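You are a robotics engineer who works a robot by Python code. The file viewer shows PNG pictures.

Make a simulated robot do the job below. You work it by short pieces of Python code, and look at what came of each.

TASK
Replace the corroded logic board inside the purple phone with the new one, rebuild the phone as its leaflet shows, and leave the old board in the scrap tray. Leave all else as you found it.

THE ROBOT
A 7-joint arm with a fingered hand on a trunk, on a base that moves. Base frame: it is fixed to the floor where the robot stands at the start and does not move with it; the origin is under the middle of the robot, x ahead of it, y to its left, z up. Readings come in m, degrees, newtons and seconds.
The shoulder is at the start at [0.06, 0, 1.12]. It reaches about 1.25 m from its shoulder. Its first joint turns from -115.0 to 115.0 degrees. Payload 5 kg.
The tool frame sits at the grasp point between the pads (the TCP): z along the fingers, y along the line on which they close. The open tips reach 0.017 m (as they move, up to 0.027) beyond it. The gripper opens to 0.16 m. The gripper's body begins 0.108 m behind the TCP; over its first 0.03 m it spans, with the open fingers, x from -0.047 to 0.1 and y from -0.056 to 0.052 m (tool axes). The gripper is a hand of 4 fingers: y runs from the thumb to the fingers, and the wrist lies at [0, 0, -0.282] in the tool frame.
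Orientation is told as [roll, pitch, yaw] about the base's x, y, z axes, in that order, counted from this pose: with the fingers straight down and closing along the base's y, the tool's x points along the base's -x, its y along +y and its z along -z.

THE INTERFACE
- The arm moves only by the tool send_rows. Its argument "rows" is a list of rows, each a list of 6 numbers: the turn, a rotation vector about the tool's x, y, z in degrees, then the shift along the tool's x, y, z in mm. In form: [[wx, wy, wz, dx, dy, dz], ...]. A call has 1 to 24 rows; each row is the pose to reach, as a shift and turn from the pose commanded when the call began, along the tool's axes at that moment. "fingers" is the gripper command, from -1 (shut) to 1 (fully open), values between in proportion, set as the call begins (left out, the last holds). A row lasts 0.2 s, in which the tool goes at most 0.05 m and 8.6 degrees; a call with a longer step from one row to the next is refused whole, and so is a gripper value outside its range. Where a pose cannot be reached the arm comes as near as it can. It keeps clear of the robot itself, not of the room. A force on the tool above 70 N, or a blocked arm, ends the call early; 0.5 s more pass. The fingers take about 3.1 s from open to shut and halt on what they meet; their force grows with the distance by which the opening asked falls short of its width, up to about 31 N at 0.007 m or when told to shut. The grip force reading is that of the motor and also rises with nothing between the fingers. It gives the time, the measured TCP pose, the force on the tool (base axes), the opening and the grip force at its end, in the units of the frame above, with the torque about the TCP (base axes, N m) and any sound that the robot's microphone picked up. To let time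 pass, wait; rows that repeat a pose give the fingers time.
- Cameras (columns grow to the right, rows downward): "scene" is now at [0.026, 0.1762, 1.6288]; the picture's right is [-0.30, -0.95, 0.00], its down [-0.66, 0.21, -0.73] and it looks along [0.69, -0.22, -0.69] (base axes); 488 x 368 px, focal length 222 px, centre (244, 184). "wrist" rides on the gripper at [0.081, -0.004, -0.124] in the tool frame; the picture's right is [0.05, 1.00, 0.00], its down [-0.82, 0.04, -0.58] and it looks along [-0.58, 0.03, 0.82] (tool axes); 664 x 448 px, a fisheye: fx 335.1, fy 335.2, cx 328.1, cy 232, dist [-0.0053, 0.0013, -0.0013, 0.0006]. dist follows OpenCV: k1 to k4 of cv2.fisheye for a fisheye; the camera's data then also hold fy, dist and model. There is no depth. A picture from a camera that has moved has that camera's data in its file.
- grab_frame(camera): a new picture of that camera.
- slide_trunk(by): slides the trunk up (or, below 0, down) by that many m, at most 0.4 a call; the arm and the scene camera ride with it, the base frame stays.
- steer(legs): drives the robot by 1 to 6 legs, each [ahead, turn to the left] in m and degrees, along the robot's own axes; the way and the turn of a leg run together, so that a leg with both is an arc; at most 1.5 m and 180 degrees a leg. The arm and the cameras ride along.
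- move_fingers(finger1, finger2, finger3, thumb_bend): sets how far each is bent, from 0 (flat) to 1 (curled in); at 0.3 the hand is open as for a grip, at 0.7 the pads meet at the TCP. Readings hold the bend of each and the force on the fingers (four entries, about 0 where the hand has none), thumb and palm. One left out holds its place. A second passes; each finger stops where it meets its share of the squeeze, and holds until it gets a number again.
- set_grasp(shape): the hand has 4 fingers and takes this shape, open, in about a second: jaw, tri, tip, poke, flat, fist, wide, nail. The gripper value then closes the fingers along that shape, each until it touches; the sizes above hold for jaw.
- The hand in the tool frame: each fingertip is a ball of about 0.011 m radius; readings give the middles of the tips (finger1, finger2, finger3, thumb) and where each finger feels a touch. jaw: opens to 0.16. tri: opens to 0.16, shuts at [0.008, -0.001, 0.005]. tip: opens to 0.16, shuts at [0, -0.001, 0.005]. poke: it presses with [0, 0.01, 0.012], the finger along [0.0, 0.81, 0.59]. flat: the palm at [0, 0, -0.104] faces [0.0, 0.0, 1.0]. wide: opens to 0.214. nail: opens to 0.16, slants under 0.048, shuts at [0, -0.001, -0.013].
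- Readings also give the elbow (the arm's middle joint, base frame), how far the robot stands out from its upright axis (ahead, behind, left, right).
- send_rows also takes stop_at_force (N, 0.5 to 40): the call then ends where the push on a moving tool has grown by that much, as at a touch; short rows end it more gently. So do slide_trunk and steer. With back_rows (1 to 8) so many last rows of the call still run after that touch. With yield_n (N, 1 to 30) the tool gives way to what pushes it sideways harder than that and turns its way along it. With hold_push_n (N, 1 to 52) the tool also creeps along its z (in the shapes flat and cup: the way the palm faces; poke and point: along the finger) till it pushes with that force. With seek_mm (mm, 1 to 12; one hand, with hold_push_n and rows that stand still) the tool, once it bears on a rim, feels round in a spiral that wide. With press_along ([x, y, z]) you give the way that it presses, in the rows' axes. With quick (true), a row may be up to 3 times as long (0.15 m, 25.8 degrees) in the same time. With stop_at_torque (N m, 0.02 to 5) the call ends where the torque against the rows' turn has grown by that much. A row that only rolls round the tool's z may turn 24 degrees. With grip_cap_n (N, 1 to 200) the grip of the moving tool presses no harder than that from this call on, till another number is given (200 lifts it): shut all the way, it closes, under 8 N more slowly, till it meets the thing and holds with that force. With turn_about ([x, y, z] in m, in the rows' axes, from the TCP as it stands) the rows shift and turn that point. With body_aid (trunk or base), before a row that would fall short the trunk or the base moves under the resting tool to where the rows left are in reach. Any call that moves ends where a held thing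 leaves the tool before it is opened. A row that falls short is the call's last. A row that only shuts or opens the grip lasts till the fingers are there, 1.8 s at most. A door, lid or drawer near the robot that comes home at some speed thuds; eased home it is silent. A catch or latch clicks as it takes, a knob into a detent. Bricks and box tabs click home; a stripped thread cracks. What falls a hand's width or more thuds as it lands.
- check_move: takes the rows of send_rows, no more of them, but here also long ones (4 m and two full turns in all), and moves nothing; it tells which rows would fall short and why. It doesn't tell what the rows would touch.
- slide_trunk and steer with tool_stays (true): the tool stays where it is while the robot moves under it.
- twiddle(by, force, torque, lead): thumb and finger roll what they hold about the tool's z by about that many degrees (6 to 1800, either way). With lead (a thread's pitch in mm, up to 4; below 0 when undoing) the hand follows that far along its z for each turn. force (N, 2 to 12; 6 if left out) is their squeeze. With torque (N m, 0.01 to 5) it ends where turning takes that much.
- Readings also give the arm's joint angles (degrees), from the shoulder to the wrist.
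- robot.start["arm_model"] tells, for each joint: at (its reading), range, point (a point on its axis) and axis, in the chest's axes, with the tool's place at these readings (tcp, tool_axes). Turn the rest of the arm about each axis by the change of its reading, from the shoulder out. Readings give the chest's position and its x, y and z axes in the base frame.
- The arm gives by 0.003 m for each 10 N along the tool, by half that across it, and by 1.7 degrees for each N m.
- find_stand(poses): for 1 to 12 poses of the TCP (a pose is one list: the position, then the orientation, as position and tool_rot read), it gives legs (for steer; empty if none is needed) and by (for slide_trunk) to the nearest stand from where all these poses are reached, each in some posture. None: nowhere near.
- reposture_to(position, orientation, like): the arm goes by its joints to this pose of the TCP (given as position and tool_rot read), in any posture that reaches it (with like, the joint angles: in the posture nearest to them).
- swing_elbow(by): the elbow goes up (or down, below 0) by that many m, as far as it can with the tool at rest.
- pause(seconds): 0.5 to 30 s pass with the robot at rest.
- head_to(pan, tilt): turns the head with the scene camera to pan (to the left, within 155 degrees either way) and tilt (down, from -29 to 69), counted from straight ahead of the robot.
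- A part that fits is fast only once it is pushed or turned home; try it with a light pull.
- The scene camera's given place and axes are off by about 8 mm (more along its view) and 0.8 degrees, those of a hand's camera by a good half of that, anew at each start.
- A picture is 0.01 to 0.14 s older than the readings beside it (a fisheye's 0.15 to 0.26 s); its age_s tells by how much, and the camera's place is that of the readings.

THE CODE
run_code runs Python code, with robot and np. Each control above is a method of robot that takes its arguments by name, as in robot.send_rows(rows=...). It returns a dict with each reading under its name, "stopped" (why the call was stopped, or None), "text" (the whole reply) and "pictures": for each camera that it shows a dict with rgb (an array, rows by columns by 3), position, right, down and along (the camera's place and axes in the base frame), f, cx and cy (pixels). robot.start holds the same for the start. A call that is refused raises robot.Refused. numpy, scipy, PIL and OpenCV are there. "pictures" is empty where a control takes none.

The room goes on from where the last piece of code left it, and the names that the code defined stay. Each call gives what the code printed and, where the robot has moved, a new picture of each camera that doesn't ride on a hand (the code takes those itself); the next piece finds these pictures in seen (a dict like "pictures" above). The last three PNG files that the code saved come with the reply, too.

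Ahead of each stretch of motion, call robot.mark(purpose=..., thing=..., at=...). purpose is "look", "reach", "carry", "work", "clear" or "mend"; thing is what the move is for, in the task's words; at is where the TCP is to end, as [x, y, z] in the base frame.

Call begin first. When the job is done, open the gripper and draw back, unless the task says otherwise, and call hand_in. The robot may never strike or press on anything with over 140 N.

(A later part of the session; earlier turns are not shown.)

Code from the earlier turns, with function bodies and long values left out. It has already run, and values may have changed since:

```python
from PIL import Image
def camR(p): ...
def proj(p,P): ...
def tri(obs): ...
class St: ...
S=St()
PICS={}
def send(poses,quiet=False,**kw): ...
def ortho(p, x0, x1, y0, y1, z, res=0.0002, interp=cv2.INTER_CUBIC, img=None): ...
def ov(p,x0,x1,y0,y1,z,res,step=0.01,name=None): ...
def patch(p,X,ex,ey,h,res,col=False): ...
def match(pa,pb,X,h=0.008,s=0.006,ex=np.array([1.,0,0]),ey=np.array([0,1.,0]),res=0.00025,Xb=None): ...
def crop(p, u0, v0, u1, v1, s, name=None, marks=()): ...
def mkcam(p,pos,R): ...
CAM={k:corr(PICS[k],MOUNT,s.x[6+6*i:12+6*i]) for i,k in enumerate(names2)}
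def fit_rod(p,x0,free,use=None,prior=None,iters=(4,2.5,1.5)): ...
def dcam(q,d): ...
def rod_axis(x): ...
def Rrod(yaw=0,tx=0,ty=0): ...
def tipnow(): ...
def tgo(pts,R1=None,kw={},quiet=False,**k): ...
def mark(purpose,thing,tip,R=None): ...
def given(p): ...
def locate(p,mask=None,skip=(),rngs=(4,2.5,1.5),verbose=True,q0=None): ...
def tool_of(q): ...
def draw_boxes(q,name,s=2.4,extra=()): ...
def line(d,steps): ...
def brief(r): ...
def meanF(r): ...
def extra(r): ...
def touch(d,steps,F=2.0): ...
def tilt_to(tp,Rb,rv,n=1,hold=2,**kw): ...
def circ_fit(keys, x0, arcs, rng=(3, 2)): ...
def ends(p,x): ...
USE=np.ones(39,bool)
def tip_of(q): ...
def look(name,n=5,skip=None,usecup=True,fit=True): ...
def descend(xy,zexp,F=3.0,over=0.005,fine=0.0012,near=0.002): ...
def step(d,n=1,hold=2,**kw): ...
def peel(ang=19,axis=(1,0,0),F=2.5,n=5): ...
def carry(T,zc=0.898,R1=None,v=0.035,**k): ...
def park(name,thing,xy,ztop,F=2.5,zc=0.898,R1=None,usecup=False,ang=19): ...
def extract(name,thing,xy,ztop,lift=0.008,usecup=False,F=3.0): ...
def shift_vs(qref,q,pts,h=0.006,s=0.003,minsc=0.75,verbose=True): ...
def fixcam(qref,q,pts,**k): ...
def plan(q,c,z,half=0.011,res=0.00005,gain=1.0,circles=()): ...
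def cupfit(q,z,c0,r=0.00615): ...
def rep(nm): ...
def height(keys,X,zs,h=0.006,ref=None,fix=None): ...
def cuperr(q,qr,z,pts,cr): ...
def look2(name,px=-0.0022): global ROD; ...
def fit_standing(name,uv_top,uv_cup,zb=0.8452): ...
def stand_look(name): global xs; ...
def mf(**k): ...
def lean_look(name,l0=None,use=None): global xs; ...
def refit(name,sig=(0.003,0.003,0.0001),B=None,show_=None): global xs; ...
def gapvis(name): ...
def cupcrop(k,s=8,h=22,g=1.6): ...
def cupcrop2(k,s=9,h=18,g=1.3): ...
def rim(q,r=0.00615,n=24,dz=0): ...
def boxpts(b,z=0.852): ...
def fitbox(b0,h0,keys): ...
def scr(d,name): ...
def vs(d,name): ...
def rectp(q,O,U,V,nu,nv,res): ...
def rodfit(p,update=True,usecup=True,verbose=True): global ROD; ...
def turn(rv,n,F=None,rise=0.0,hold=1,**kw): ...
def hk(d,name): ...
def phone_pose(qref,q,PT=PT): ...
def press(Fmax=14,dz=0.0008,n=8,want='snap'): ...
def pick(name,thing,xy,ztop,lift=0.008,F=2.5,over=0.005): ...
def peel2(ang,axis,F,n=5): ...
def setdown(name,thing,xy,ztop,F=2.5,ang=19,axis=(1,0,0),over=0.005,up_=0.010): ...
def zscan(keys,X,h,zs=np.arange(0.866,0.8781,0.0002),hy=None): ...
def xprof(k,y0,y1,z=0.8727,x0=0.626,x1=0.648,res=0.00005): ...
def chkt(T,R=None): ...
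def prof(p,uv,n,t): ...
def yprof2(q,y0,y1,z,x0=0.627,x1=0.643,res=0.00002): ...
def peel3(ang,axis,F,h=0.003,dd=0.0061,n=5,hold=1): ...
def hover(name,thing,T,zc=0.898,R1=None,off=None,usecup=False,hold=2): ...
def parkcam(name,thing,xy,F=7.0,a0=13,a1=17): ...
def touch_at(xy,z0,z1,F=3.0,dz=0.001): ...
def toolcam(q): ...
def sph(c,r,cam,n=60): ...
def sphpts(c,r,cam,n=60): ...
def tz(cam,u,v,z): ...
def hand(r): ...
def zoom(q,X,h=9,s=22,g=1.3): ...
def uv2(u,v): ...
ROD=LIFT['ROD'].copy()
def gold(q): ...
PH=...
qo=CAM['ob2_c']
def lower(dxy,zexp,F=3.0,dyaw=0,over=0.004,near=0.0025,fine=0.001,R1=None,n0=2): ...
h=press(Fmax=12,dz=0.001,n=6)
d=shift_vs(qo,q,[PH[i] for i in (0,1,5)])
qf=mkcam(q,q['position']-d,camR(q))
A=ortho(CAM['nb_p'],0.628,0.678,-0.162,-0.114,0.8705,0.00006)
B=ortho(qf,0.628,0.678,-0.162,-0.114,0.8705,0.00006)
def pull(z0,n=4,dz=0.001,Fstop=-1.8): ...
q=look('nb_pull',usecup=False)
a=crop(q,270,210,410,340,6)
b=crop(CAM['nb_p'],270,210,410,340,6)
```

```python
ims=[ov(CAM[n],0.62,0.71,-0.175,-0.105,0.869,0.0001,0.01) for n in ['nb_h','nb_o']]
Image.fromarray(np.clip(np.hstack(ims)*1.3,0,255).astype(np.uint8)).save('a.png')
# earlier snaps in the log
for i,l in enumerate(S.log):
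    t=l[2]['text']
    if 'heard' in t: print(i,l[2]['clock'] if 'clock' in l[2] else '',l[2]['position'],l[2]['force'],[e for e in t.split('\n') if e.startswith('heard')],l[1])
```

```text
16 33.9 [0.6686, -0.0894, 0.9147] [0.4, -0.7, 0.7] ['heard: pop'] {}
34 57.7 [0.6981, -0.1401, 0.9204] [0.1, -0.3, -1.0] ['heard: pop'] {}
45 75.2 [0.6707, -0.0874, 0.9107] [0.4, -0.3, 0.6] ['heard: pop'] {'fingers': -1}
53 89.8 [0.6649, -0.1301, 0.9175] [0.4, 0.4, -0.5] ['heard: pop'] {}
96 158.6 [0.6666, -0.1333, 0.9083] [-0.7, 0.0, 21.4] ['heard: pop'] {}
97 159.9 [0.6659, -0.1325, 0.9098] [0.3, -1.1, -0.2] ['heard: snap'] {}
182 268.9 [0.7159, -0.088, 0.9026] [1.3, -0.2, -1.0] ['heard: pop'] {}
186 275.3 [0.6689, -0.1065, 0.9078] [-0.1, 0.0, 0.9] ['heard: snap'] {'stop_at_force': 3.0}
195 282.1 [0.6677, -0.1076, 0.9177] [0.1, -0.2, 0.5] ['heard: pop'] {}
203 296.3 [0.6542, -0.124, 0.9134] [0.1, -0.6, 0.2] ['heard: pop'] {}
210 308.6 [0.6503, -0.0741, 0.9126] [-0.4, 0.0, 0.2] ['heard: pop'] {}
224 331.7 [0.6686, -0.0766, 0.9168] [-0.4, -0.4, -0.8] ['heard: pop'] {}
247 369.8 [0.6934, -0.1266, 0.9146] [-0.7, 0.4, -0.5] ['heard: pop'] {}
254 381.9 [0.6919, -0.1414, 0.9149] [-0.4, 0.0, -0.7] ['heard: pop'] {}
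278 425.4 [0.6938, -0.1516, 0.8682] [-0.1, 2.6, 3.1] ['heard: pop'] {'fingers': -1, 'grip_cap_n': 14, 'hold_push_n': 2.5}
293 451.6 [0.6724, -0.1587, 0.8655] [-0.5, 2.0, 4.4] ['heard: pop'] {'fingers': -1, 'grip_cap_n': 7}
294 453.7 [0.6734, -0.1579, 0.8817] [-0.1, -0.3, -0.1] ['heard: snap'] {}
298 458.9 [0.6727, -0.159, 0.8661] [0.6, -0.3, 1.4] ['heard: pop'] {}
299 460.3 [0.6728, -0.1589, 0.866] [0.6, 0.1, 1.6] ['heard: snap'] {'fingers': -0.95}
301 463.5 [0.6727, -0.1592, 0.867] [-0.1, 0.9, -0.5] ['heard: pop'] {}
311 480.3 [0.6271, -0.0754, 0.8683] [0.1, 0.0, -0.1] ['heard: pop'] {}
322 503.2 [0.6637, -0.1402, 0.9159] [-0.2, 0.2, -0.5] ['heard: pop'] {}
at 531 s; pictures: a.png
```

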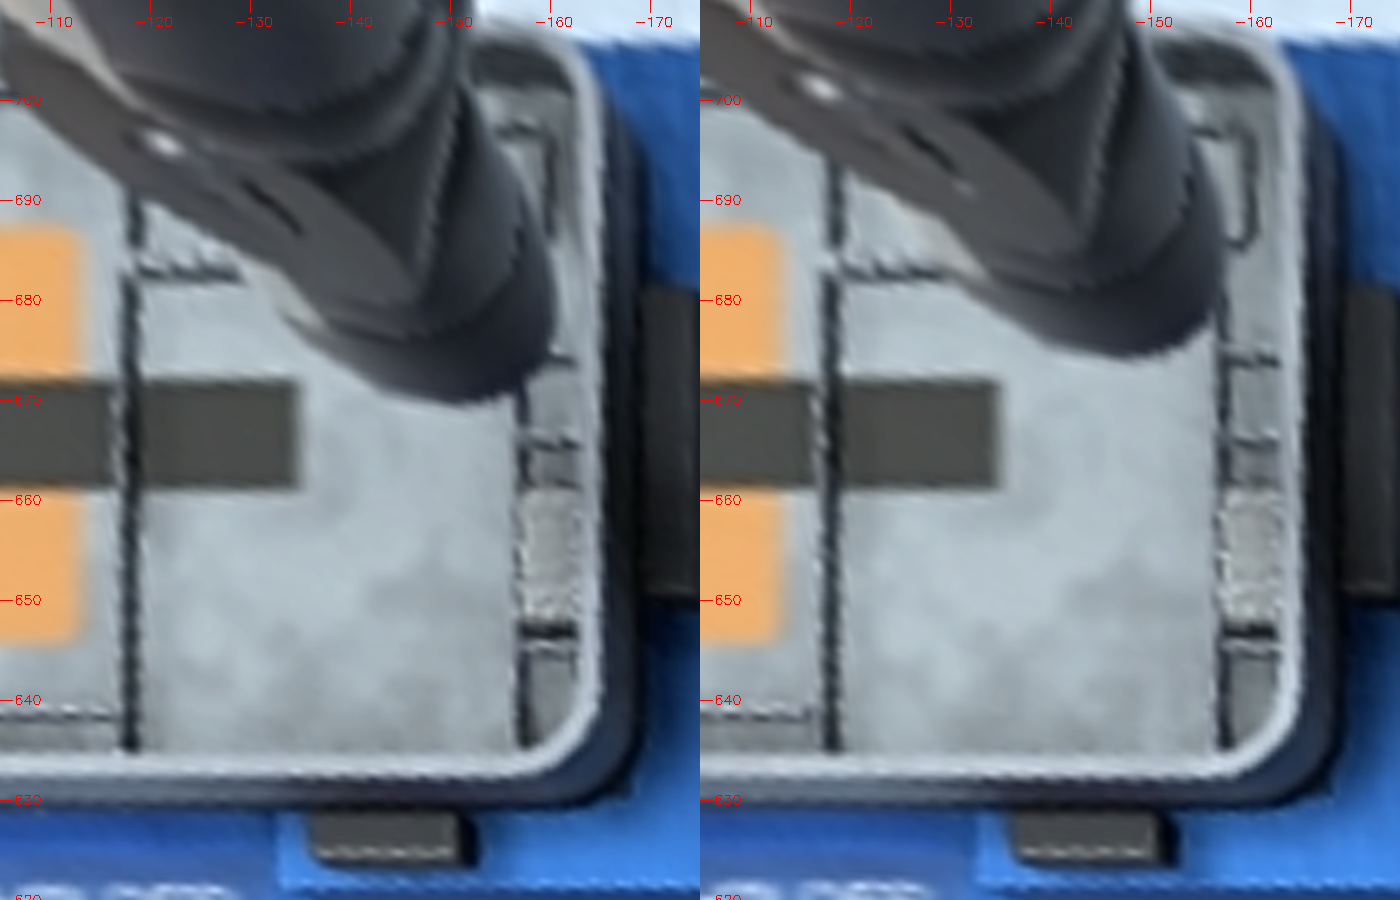

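```python
mark('mend','new logic board',[0.663,-0.139,0.881])
R1=Rrod(0.9); t0=tipnow()
r=tgo([t0+[0,0,0.0075]],R1,quiet=True,hold=2); print(extra(r))
BF=[(0.6352,-0.122,0.8705,0.0025),(0.6605,-0.1235,0.8705,0.005),(0.650,-0.1235,0.8705,0.005),(0.6675,-0.153,0.8705,0.003)]
def boardcheck(name):
    q=look(name,usecup=False); d=shift_vs(qo,q,[PH[i] for i in (1,5)])
    qf=mkcam(q,q['position']-d-[0,0,q['tipw'][2]-0.8706],camR(q))
    A=ortho(qo,0.628,0.678,-0.162,-0.114,0.8705,0.00006); B=ortho(qf,0.628,0.678,-0.162,-0.114,0.8705,0.00006)
    Image.fromarray(np.clip(np.hstack([A,B])*1.3,0,255).astype(np.uint8)).save('a.png')
    return shift_vs(gold(qo),gold(qf),BF)
print(boardcheck('nb_ph2'))
```

```text
[]
rod tip [ 3.66 -0.73 39.29] pitch 5.70 roll -4.55 med 0.13 pinch x 0.25
loc n 162 med 0.154 d [-0.12 -1.75  0.75] [ 0.   -0.4   0.36]
nb_ph2 tip [ 662.43 -137.67  882.18] lean [0.43 0.2 ] off [-0.72 -1.58  1.13] ['touch: [-, [-0.0001, 0.0069, 0.004], -, [-0.0007, -0.0055, 0.0032]]']
    [ 648. -108.  868.] [-0.36  0.32] 0.94
    [ 634.  -166.   873.5] [-0.54  0.39] 0.85
    [ 635.2 -122.   870.5] [-0.46  0.89] 0.95
    [ 660.5 -123.5  870.5] [-0.72  0.6 ] 0.92
    [ 650.  -123.5  870.5] [-0.14  0.88] 0.91
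    [ 667.5 -153.   870.5] [0.23 0.94] 0.94
[-0.0003  0.0009  0.    ]
at 532 s; pictures: scene, a.png
```

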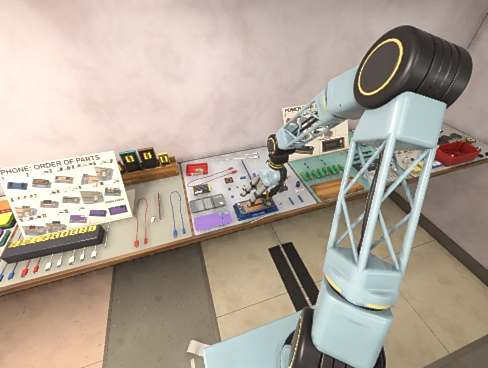

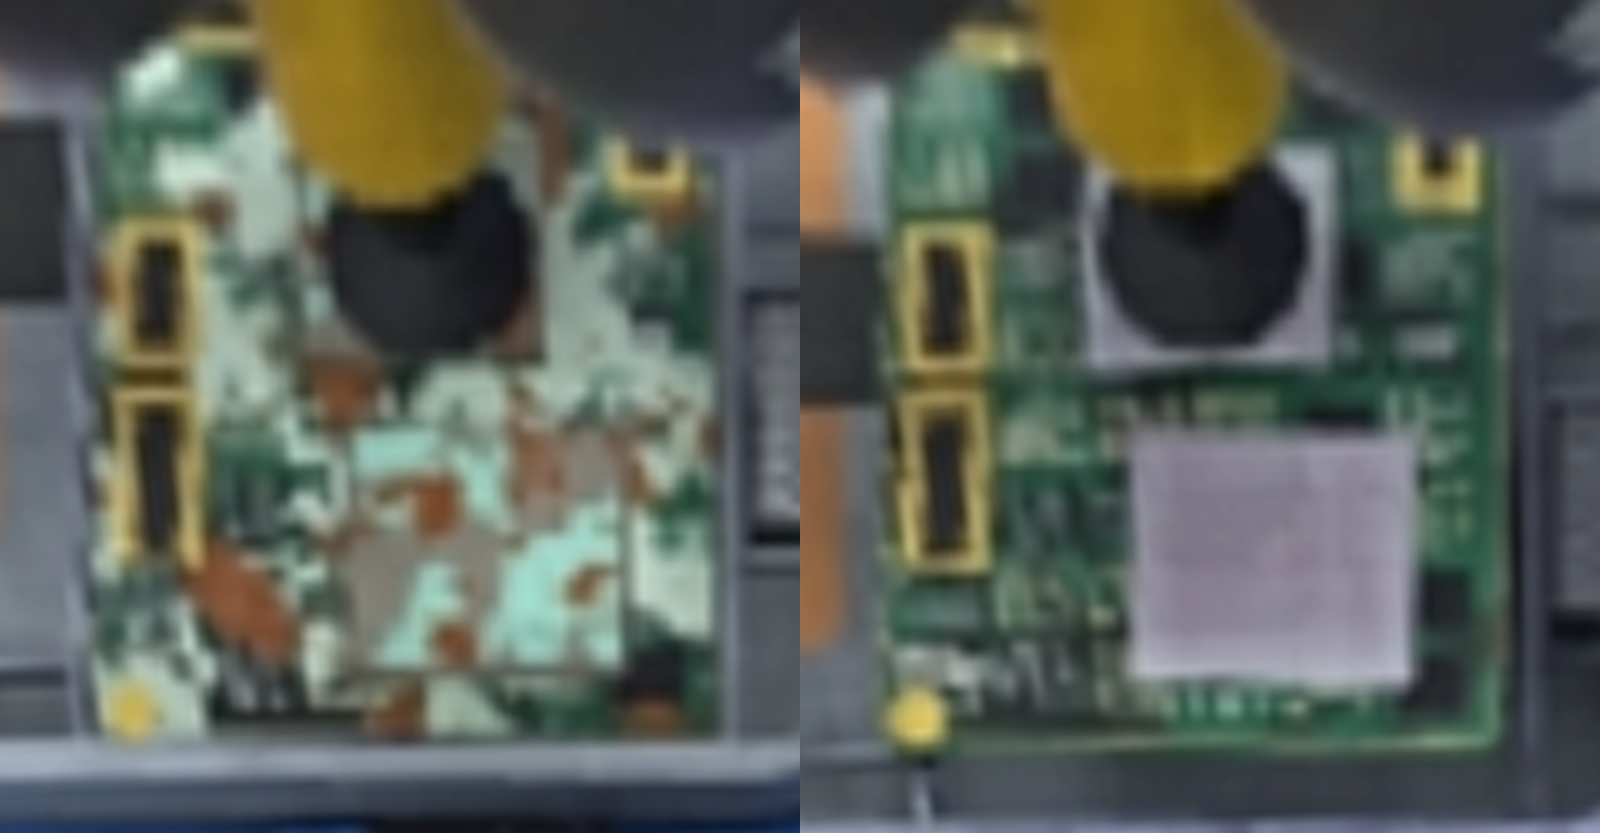

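```python
mark('work','new logic board',[0.663,-0.139,0.870])
r=lower((0.0004,-0.0003),0.8706,F=4.0)
print(boardcheck('nb_p2'))
```

```text
lower: stopped in row 8:  of 11 tip [ 663.5 -136.4  867.4] F [-0.6, 0.5, 1.1] 30.9 []
rod tip [ 3.55 -0.65 39.29] pitch 5.54 roll -4.50 med 0.10 pinch x 0.24
loc n 162 med 0.177 d [-0.25 -2.48  0.48] [ 0.04 -0.08  0.2 ]
nb_p2 tip [ 663.42 -138.56  870.6 ] lean [0.34 0.36] off [-0.23 -2.27  3.18] ['touch: [-, [0.0001, 0.0071, 0.0041], -, [0.0005, -0.0058, 0.004]]']
    [ 648. -108.  868.] [0.5  0.51] 0.99
    [ 634.  -166.   873.5] [0.43 0.42] 0.98
    [ 635.2 -122.   870.5] [ 0.01 -0.01] 0.97
    [ 660.5 -123.5  870.5] [-0.26 -0.29] 0.91
    [ 650.  -123.5  870.5] [0.4  0.02] 0.92
    [ 667.5 -153.   870.5] [0.5  0.14] 0.92
[0.0002 0.     0.    ]
at 534 s; pictures: scene, a.png
```

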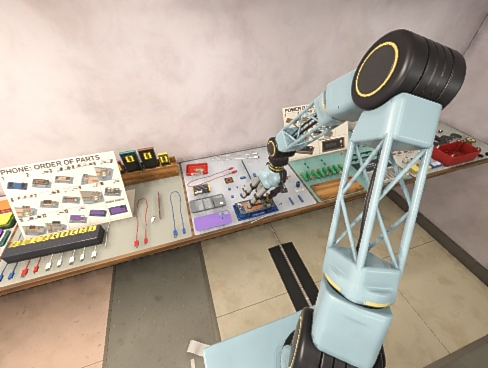

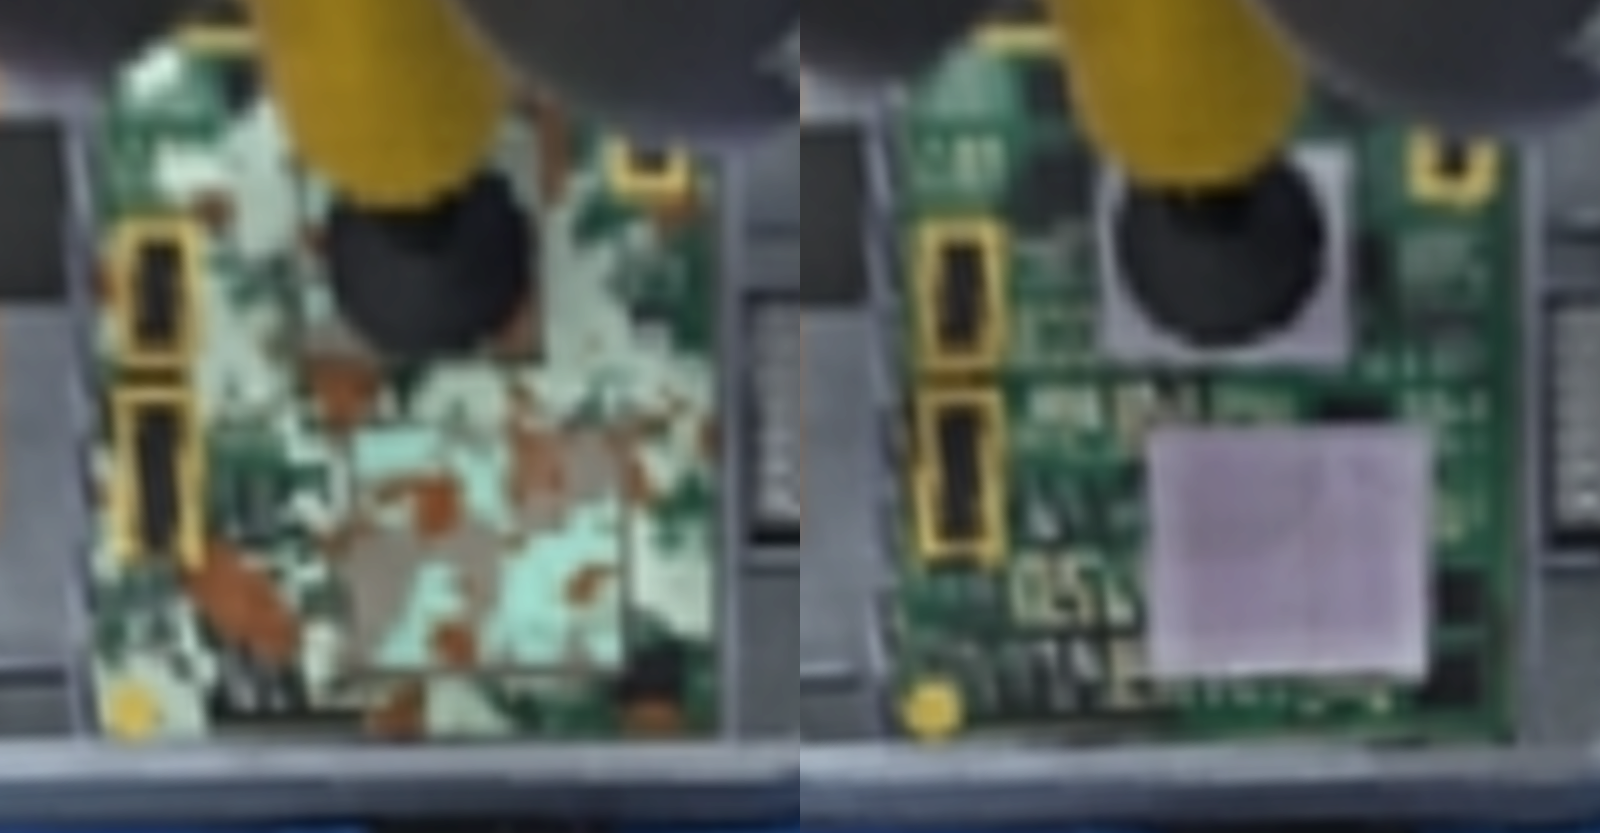

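```python
def zscan(qa,qb,X,h,zs,s=0.0025):
    out=[]
    for z in zs:
        Xz=np.array([X[0],X[1],z]); Y,sc=match(qa,qb,Xz,h,s,res=0.0002); out.append(np.r_[(Y-Xz)[:2]*1000,sc])
    return np.array(out)
def stereo(qa,qb,X,h=0.005,s=0.003,it=3):
    X=np.array(X,float)
    for i in range(it):
        Y,sc=match(qa,qb,X,h,s,res=0.0002); ua=proj(qa,X); ub=proj(qb,Y)
        X,res=tri([(qa,*ua),(qb,*ub)])
    return X,res[0],sc
print([ (k,np.round(CAM[k]['position'],3)) for k in CAM if k.startswith(('f','ob','nb','n1','e','x','co'))])
print('widths',[l[2]['width'] for l in S.log[-24:]])
```

```text
[('coil_h', array([ 0.586, -0.106,  1.052])), ('coil_c0', array([ 0.586, -0.105,  1.046])), ('coil_c', array([ 0.581, -0.106,  1.046])), ('coil_o', array([ 0.581, -0.106,  1.054])), ('coil_p', array([ 0.802, -0.039,  1.022])), ('coil_r', array([ 0.801, -0.093,  1.015])), ('x1', array([ 0.709, -0.163,  0.999])), ('x2', array([ 0.709, -0.163,  0.998])), ('x3', array([ 0.71 , -0.163,  0.997])), ('x4', array([ 0.71 , -0.163,  1.005])), ('x5', array([ 0.708, -0.11 ,  1.012])), ('x6', array([ 0.708, -0.104,  1.012])), ('x7', array([ 0.709, -0.104,  1.012])), ('x8', array([ 0.709, -0.104,  1.018])), ('e1', array([ 0.588, -0.147,  1.062])), ('e2', array([ 0.553, -0.143,  1.039])), ('flex_h', array([ 0.55 , -0.092,  1.038])), ('flex_c', array([ 0.55 , -0.094,  1.031])), ('flex_o', array([ 0.55 , -0.094,  1.039])), ('flex_ph', array([ 0.714, -0.31 ,  1.02 ])), ('flex_p', array([ 0.712, -0.311,  1.013])), ('flex_r', array([ 0.712, -0.361,  1.009])), ('coax_h', array([ 0.536, -0.095,  1.039])), ('coax_c', array([ 0.555, -0.095,  1.041])), ('coax_o', array([ 0.554, -0.096,  1.048])), ('coax_h2', array([ 0.536, -0.101,  1.039])), ('coax2_c', array([ 0.54 , -0.101,  1.028])), ('coax2_o', array([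 0.54 , -0.102,  1.036])), ('coax3_w', array([ 0.537, -0.101,  1.029])), ('coax3_c', array([ 0.537, -0.102,  1.028])), ('coax3_o', array([ 0.537, -0.101,  1.037])), ('coax4_h', array([ 0.596, -0.098,  1.058])), ('coax4_c', array([ 0.597, -0.098,  1.055])), ('coax4_o', array([ 0.596, -0.097,  1.056])), ('coax5_c', array([ 0.572, -0.098,  1.047])), ('coax6_h', array([ 0.571, -0.098,  1.05 ])), ('coax6_c', array([ 0.57 , -0.098,  1.047])), ('coax6_o', array([ 0.57 , -0.098,  1.05 ])), ('n1', array([ 0.604, -0.159,  1.041])), ('n10', array([ 0.604, -0.159,  1.018])), ('n11', array([ 0.658, -0.258,  0.987])), ('n12', array([ 0.658, -0.258,  1.   ])), ('f1', array([ 0.66 , -0.072,  1.016])), ('f2', array([ 0.666, -0.073,  1.007])), ('f3', array([ 0.664, -0.072,  1.002])), ('f4', array([ 0.664, -0.072,  1.002])), ('f5', array([ 0.664, -0.071,  1.016])), ('f6', array([ 0.665, -0.072,  1.002])), ('f7', array([ 0.665, -0.072,  1.002])), ('f8', array([ 0.665, -0.072,  1.002])), ('f9', array([ 0.665, -0.072,  1.002])), ('f10', array([ 0.665, -0.072,  1.003])), ('f11', array([ 0.665, -0.072,  1.017])), ('f12', array([ 0.612, -0.132,  0.985])), ('f13', array([ 0.609, -0.132,  0.976])), ('f14', array([ 0.608, -0.132,  0.99 ])), ('ob_h', array([ 0.546, -0.161,  1.036])), ('ob_c', array([ 0.549, -0.162,  1.025])), ('ob_o', array([ 0.549, -0.161,  1.035])), ('ob_2', array([ 0.549, -0.162,  1.035])), ('ob_3', array([ 0.561, -0.16 ,  1.039])), ('ob2_c', array([ 0.562, -0.161,  1.035])), ('ob2_o', array([ 0.562, -0.162,  1.042])), ('nb_h', array([ 0.562, -0.257,  1.019])), ('nb_c', array([ 0.562, -0.258,  1.016])), ('nb_o', array([ 0.562, -0.258,  1.024])), ('nb_ph', array([ 0.563, -0.16 ,  1.041])), ('nb_p', array([ 0.561, -0.161,  1.033])), ('nb_pp', array([ 0.56 , -0.161,  1.032])), ('nb_pull',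 array([ 0.56 , -0.16 ,  1.037])), ('nb_ph2', array([ 0.56 , -0.157,  1.045])), ('nb_p2', array([ 0.561, -0.158,  1.034]))]
widths [0.0099, 0.0099, 0.0099, 0.0099, 0.01, 0.0101, 0.01, 0.01, 0.01, 0.01, 0.01, 0.01, 0.01, 0.0101, 0.0102, 0.0102, 0.0102, 0.0106, 0.0104, 0.0104, 0.0104, 0.0104, 0.0104, 0.0104]
at 534 s; pictures: none, as the robot has not moved
```

```python
for a_,b_ in [('ob_2','f11'),('ob_2','f1'),('ob_2','f12'),('ob_2','f14'),('ob_3','f11'),('ob_2','n12'),('ob_2','cam1_h'),('ob_2','bat_h'),('ob_2','coax4_h')]:
    if a_ in CAM and b_ in CAM:
        X,res,sc=stereo(CAM[a_],CAM[b_],(0.6445,-0.1425,0.871),0.005); print('old',a_,b_,np.round(X*1000,2),round(res*1000,2),round(float(sc),2))
for a_,b_ in [('nb_h','ob_2'),('nb_h','ob_3'),('nb_h','f14'),('nb_h','n12'),('nb_h','flex_ph'),('nb_h','e1')]:
    if a_ in CAM and b_ in CAM:
        X,res,sc=stereo(CAM[a_],CAM[b_],(0.648,-0.2655,0.855),0.009); print('new',a_,b_,np.round(X*1000,2),round(res*1000,2),round(float(sc),2))
ims=[crop(CAM[n],295,160,375,290,5) for n in ['ob_2','ob2_o','nb_h','nb_p2']]
Image.fromarray(np.clip(np.hstack(ims)*1.3,0,255).astype(np.uint8)).save('a.png')
```

```text
old ob_2 f11 [ 644.63 -142.36  870.57] 0.05 0.96
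old ob_2 f1 [ 644.45 -142.22  870.6 ] 0.12 0.96
old ob_2 f12 [ 645.06 -142.05  869.74] 0.12 0.95
old ob_2 f14 [ 644.78 -142.14  869.84] 0.15 0.92
old ob_3 f11 [ 644.8  -142.48  870.4 ] 0.02 0.95
old ob_2 n12 [ 644.71 -142.21  871.24] 0.12 0.97
old ob_2 cam1_h [ 644.28 -142.2   871.11] 0.11 0.98
old ob_2 bat_h [ 644.25 -142.63  870.89] 0.12 0.98
old ob_2 coax4_h [ 644.54 -142.11  870.48] 0.14 0.98
new nb_h ob_2 [ 648.18 -265.54  855.27] 0.09 0.83
new nb_h ob_3 [ 648.48 -265.65  854.93] 0.14 0.83
new nb_h f14 [ 648.07 -265.53  854.7 ] 0.03 0.79
new nb_h n12 [ 653.04 -269.13  845.68] 1.49 -1.0
new nb_h flex_ph [ 643.01 -270.46  860.91] 1.87 -1.0
new nb_h e1 [ 648.58 -265.89  854.95] 0.2 0.82
at 534 s; pictures: a.png
```

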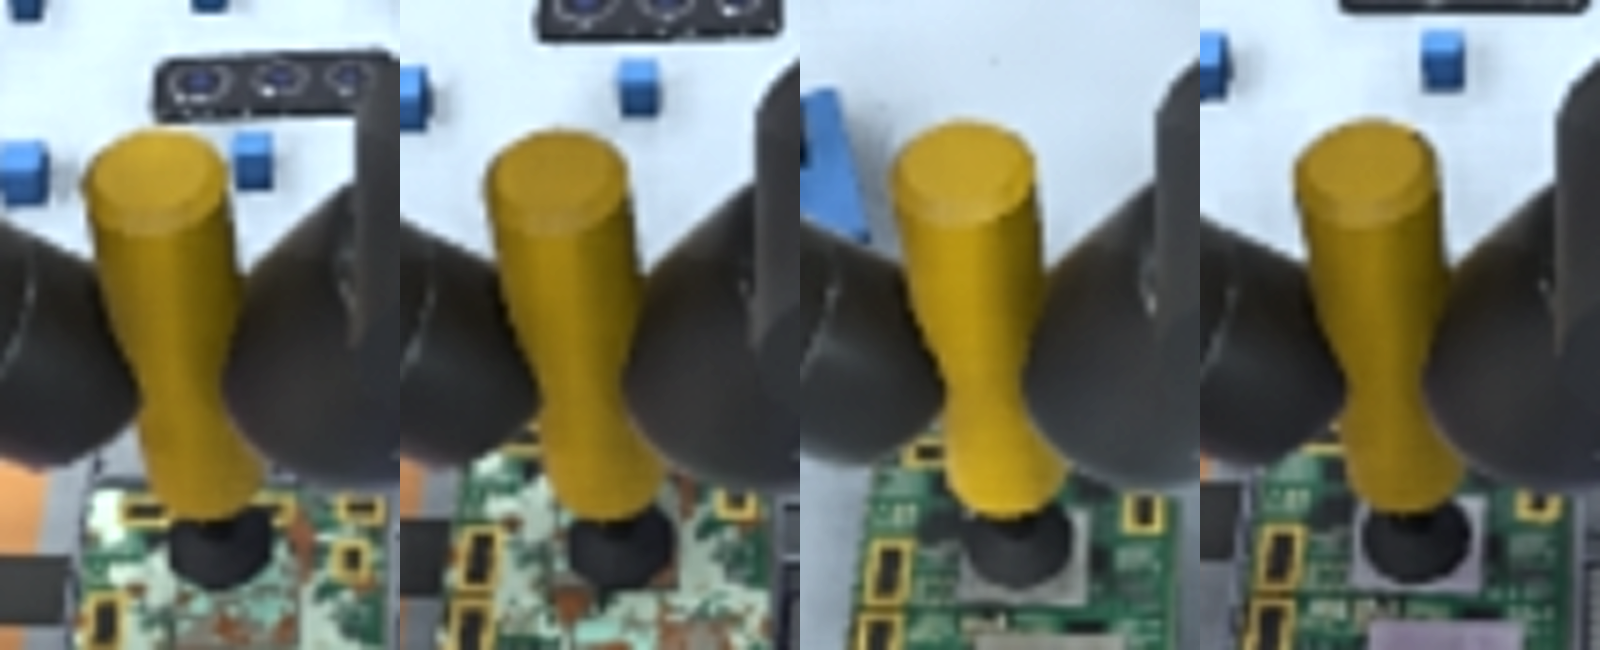

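```python
PINX=0.0011
def rodfit(p,update=True,usecup=True,verbose=True):
    """the pinch point's x is held (PINX); the depth follows, as the rod creeps along its axis"""
    global ROD
    x0=ROD.copy(); use=USE.copy()
    if not usecup: use[28:]=False
    pri=lambda y:np.array([(y[0]+y[3]*(0.005-y[2])-PINX)/0.00003,(y[2]+y[7]*rod_axis(y)[2]-0.039)/0.002,(y[3]-x0[3])/0.03])
    x,f,pts=fit_rod(p,x0,(0,1,2,3,4),use=use,prior=pri,iters=(4,2.5,1.5)); a=rod_axis(x); tip=x[:3]+a*x[7]
    if verbose: print('rod tip',np.round(tip*1000,2),'pitch %.2f roll %.2f'%tuple(np.degrees(x[3:5])),'med %.2f'%np.nanmedian(abs(f)),'pinch x %.2f'%(1000*(x[0]+x[3]*(0.005-x[2]))))
    if update: ROD=x; S.ax=a; S.tip=tip
    p['rod']=x; p['tip']=tip; p['ax']=a
    return x
for n in ['ob_2','ob_3','ob2_c','ob2_o','nb_h','nb_c','nb_o','nb_ph','nb_p','nb_pp','nb_pull','nb_ph2','nb_p2']:
    p=dict(PICS[n]); print(n,end=' '); rodfit(p,update=False,usecup=False)
    pp,R=tool_of(CAM[n]); print('      tipw',np.round((pp+R@p['tip'])*1000,2))
```

```text
ob_2 rod tip [ 4.37 -1.25 39.32] pitch 5.46 roll -5.97 med 0.10 pinch x 1.10
      tipw [ 663.5  -138.14  881.44]
ob_3 rod tip [ 4.35 -1.15 39.39] pitch 5.42 roll -5.93 med 0.08 pinch x 1.10
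      tipw [ 661.72 -138.91  874.93]
ob2_c rod tip [ 3.99 -1.23 39.25] pitch 4.83 roll -5.89 med 0.13 pinch x 1.10
      tipw [ 662.19 -139.6   870.66]
ob2_o rod tip [ 4.32 -1.16 39.38] pitch 5.37 roll -5.84 med 0.12 pinch x 1.10
      tipw [ 662.35 -140.15  877.76]
nb_h rod tip [ 4.45 -1.17 38.5 ] pitch 5.72 roll -5.37 med 0.09 pinch x 1.10
      tipw [ 666.05 -266.53  857.27]
nb_c rod tip [ 4.5  -1.08 38.37] pitch 5.84 roll -5.23 med 0.19 pinch x 1.10
      tipw [ 666.16 -266.85  855.02]
nb_o rod tip [ 4.36 -1.14 38.5 ] pitch 5.57 roll -5.30 med 0.17 pinch x 1.10
      tipw [ 666.75 -267.16  862.86]
nb_ph rod tip [ 4.09 -0.94 38.37] pitch 5.14 roll -5.00 med 0.13 pinch x 1.10
      tipw [ 664.27 -138.08  878.77]
nb_p rod tip [ 4.15 -0.95 38.15] pitch 5.27 roll -4.91 med 0.18 pinch x 1.10
      tipw [ 663.11 -139.19  871.6 ]
nb_pp rod tip [ 4.28 -0.69 37.68] pitch 5.58 roll -4.61 med 0.12 pinch x 1.10
      tipw [ 662.93 -139.19  871.3 ]
nb_pull rod tip [ 4.   -0.73 38.23] pitch 5.00 roll -4.48 med 0.18 pinch x 1.10
      tipw [ 662.98 -138.45  875.66]
nb_ph2 rod tip [ 4.03 -0.76 38.19] pitch 5.07 roll -4.47 med 0.18 pinch x 1.10
      tipw [ 661.94 -137.79  883.22]
nb_p2 rod tip [ 3.92 -0.69 38.18] pitch 4.88 roll -4.43 med 0.19 pinch x 1.10
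      tipw [ 662.94 -138.7   871.66]
at 534 s; pictures: none, as the robot has not moved
```

```python
def boardcheck(name):
    q=look(name,usecup=False); d=shift_vs(qo,q,[PH[i] for i in (1,5)])
    qf=mkcam(q,q['position']-d-[0,0,q['tipw'][2]-0.87066],camR(q)); print('tip in ref frame',np.round((q['tipw']-d)*1000,2))
    A=ortho(qo,0.628,0.678,-0.162,-0.114,0.8705,0.00006); B=ortho(qf,0.628,0.678,-0.162,-0.114,0.8705,0.00006)
    Image.fromarray(np.clip(np.hstack([A,B])*1.3,0,255).astype(np.uint8)).save('a.png')
    return shift_vs(gold(qo),gold(qf),BF)
rodfit(dict(PICS['nb_p2']),usecup=False)
t0=tipnow(); print(t0)
pts=[t0+[0,0,0.0015],t0+[0.0004,0.0001,0.003],t0+[0.0008,0.0002,0.0035],t0+[0.0008,0.0002,0.0025]]+[t0+[0.0008,0.0002,0.0025-0.001*i] for i in range(1,8)]
r=send([(t-S.R@S.tip,S.R) for t in pts],quiet=True,stop_at_force=7.0); print(r['force'],extra(r))
if r['stopped']: S.p[:2]=(pts[-1]-S.R@S.tip)[:2]
print(boardcheck('nb_p3'))
```

```text
rod tip [ 3.92 -0.69 38.18] pitch 4.88 roll -4.43 med 0.19 pinch x 1.10
[ 0.6632 -0.1364  0.8685]
[-0.5, -0.5, 2.2] ["stopped in row 10: the force on the tool changed by as much as was asked; the commanded pose now lies on the row's line, as far along as the tool got"]
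rod tip [ 4.79 -0.77 38.23] pitch 6.36 roll -4.55 med 0.12 pinch x 1.10
loc n 175 med 0.151 d [ 0.34 -2.83 -0.07] [ 0.08 -0.12  0.34]
nb_p3 tip [ 663.16 -138.9   872.91] lean [-0.4   0.32] off [ 0.03 -2.58  2.37] ['touch: [-, [-0.0001, 0.0076, 0.0043], -, [0.0, -0.0056, 0.0038]]']
    [ 648. -108.  868.] [-0.06  0.17] 0.99
    [ 634.  -166.   873.5] [0.38 0.03] 0.91
tip in ref frame [ 662.99 -139.    872.91]
    [ 635.2 -122.   870.5] [-0.38 -0.29] 0.94
    [ 660.5 -123.5  870.5] [-0.38 -0.29] 0.91
    [ 650.  -123.5  870.5] [ 0.35 -0.1 ] 0.9
    [ 667.5 -153.   870.5] [0.66 0.41] 0.85
[-0.     -0.0002  0.    ]
at 536 s; pictures: scene, a.png
```

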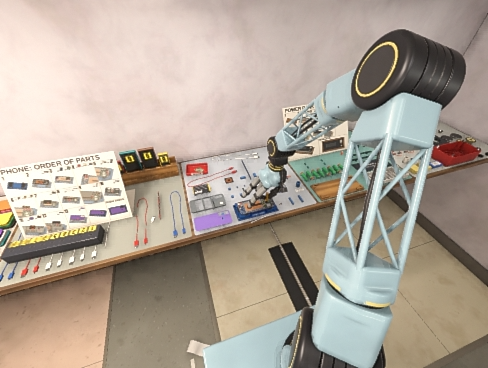

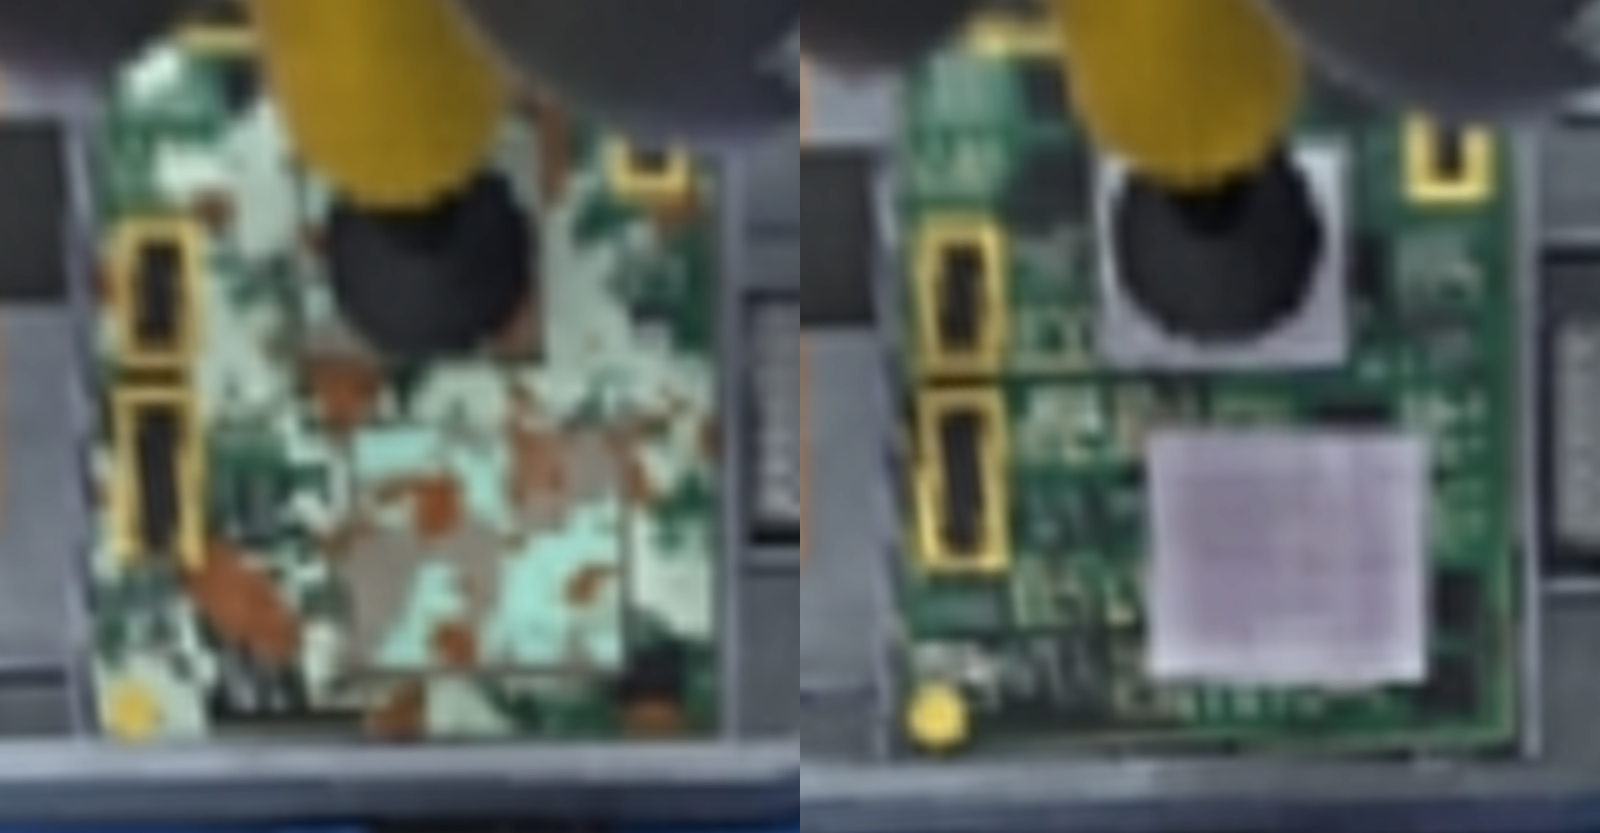

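```python
import matplotlib
print('mpl ok')
```

```text
Traceback (most recent call last):
  File "code283", line 1, in <module>
    import matplotlib
ModuleNotFoundError: No module named 'matplotlib'
at 536 s; pictures: none, as the robot has not moved
```

```python
def view(n,z,x0=0.626,x1=0.690,y0=-0.166,y1=-0.112,res=0.0001,g=1.3):
    return np.clip(ov(CAM[n],x0,x1,y0,y1,z,res,0.01)*g,0,255).astype(np.uint8)
Image.fromarray(np.vstack([np.hstack([view('f11',0.8695),view('ob_2',0.8695),view('e1',0.8695)]),np.hstack([view('nb_p2',0.8705),view('nb_p3',0.8718),view('nb_ph2',0.882)])])).save('a.png')
```

```text
at 536 s; pictures: a.png
```

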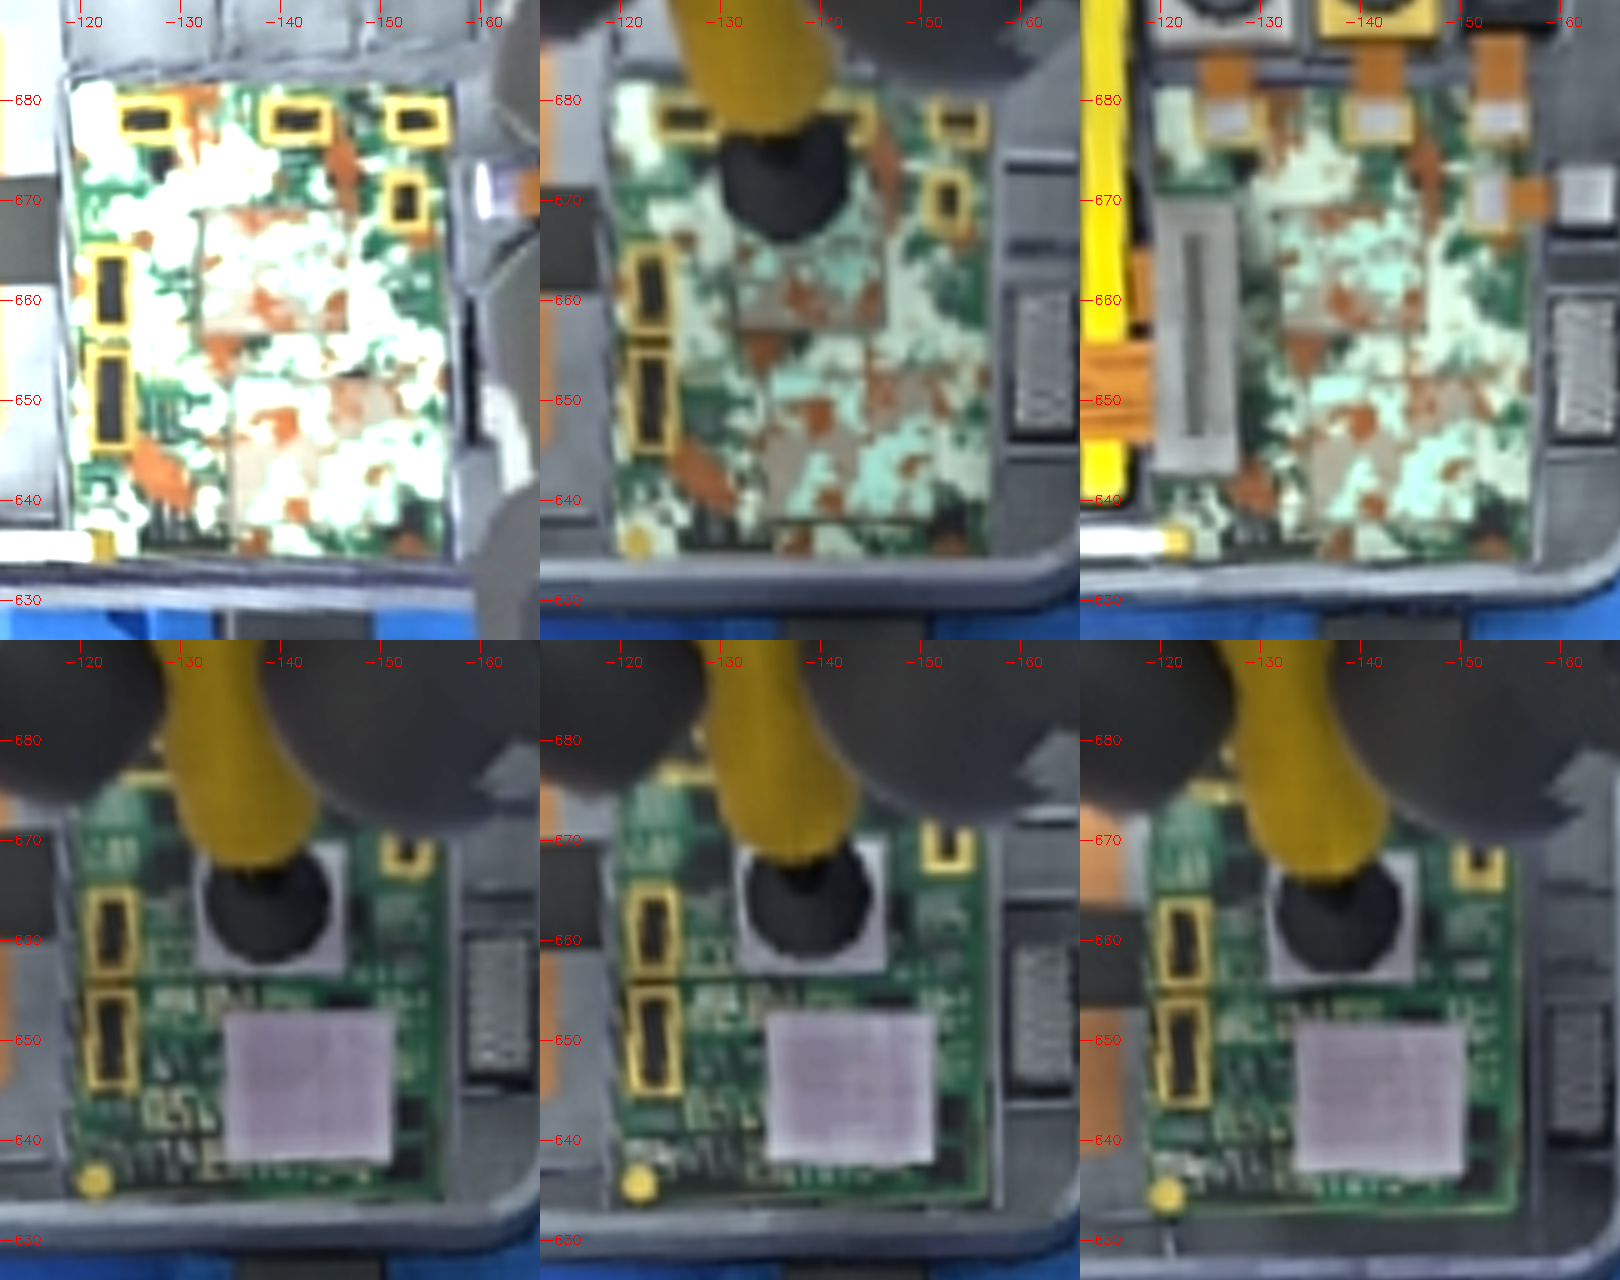

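```python
def big(n,c,z,yaw=0,half=0.030,res=0.00007,g=1.2):
    q=CAM[n] if isinstance(n,str) else n; cs,sn=np.cos(np.radians(yaw)),np.sin(np.radians(yaw))
    ex=np.array([-sn,cs,0])*-1; ey=np.array([cs,sn,0])*-1
    return np.clip(patch(q,np.array([c[0],c[1],z]),ex,ey,half,res,True)*g,0,255).astype(np.uint8)
A=big('ob_2',(0.6575,-0.138),0.8702); B=big('f11',(0.6575,-0.138),0.8702,g=0.9)
C=big('ob_2',(0.6615,-0.2635),0.8545,-17); D=big('f14',(0.6615,-0.2635),0.8545,-17,g=1.0)
Image.fromarray(np.vstack([np.hstack([A,B]),np.hstack([C,D])])).save('a.png')
```

```text
at 536 s; pictures: a.png
```

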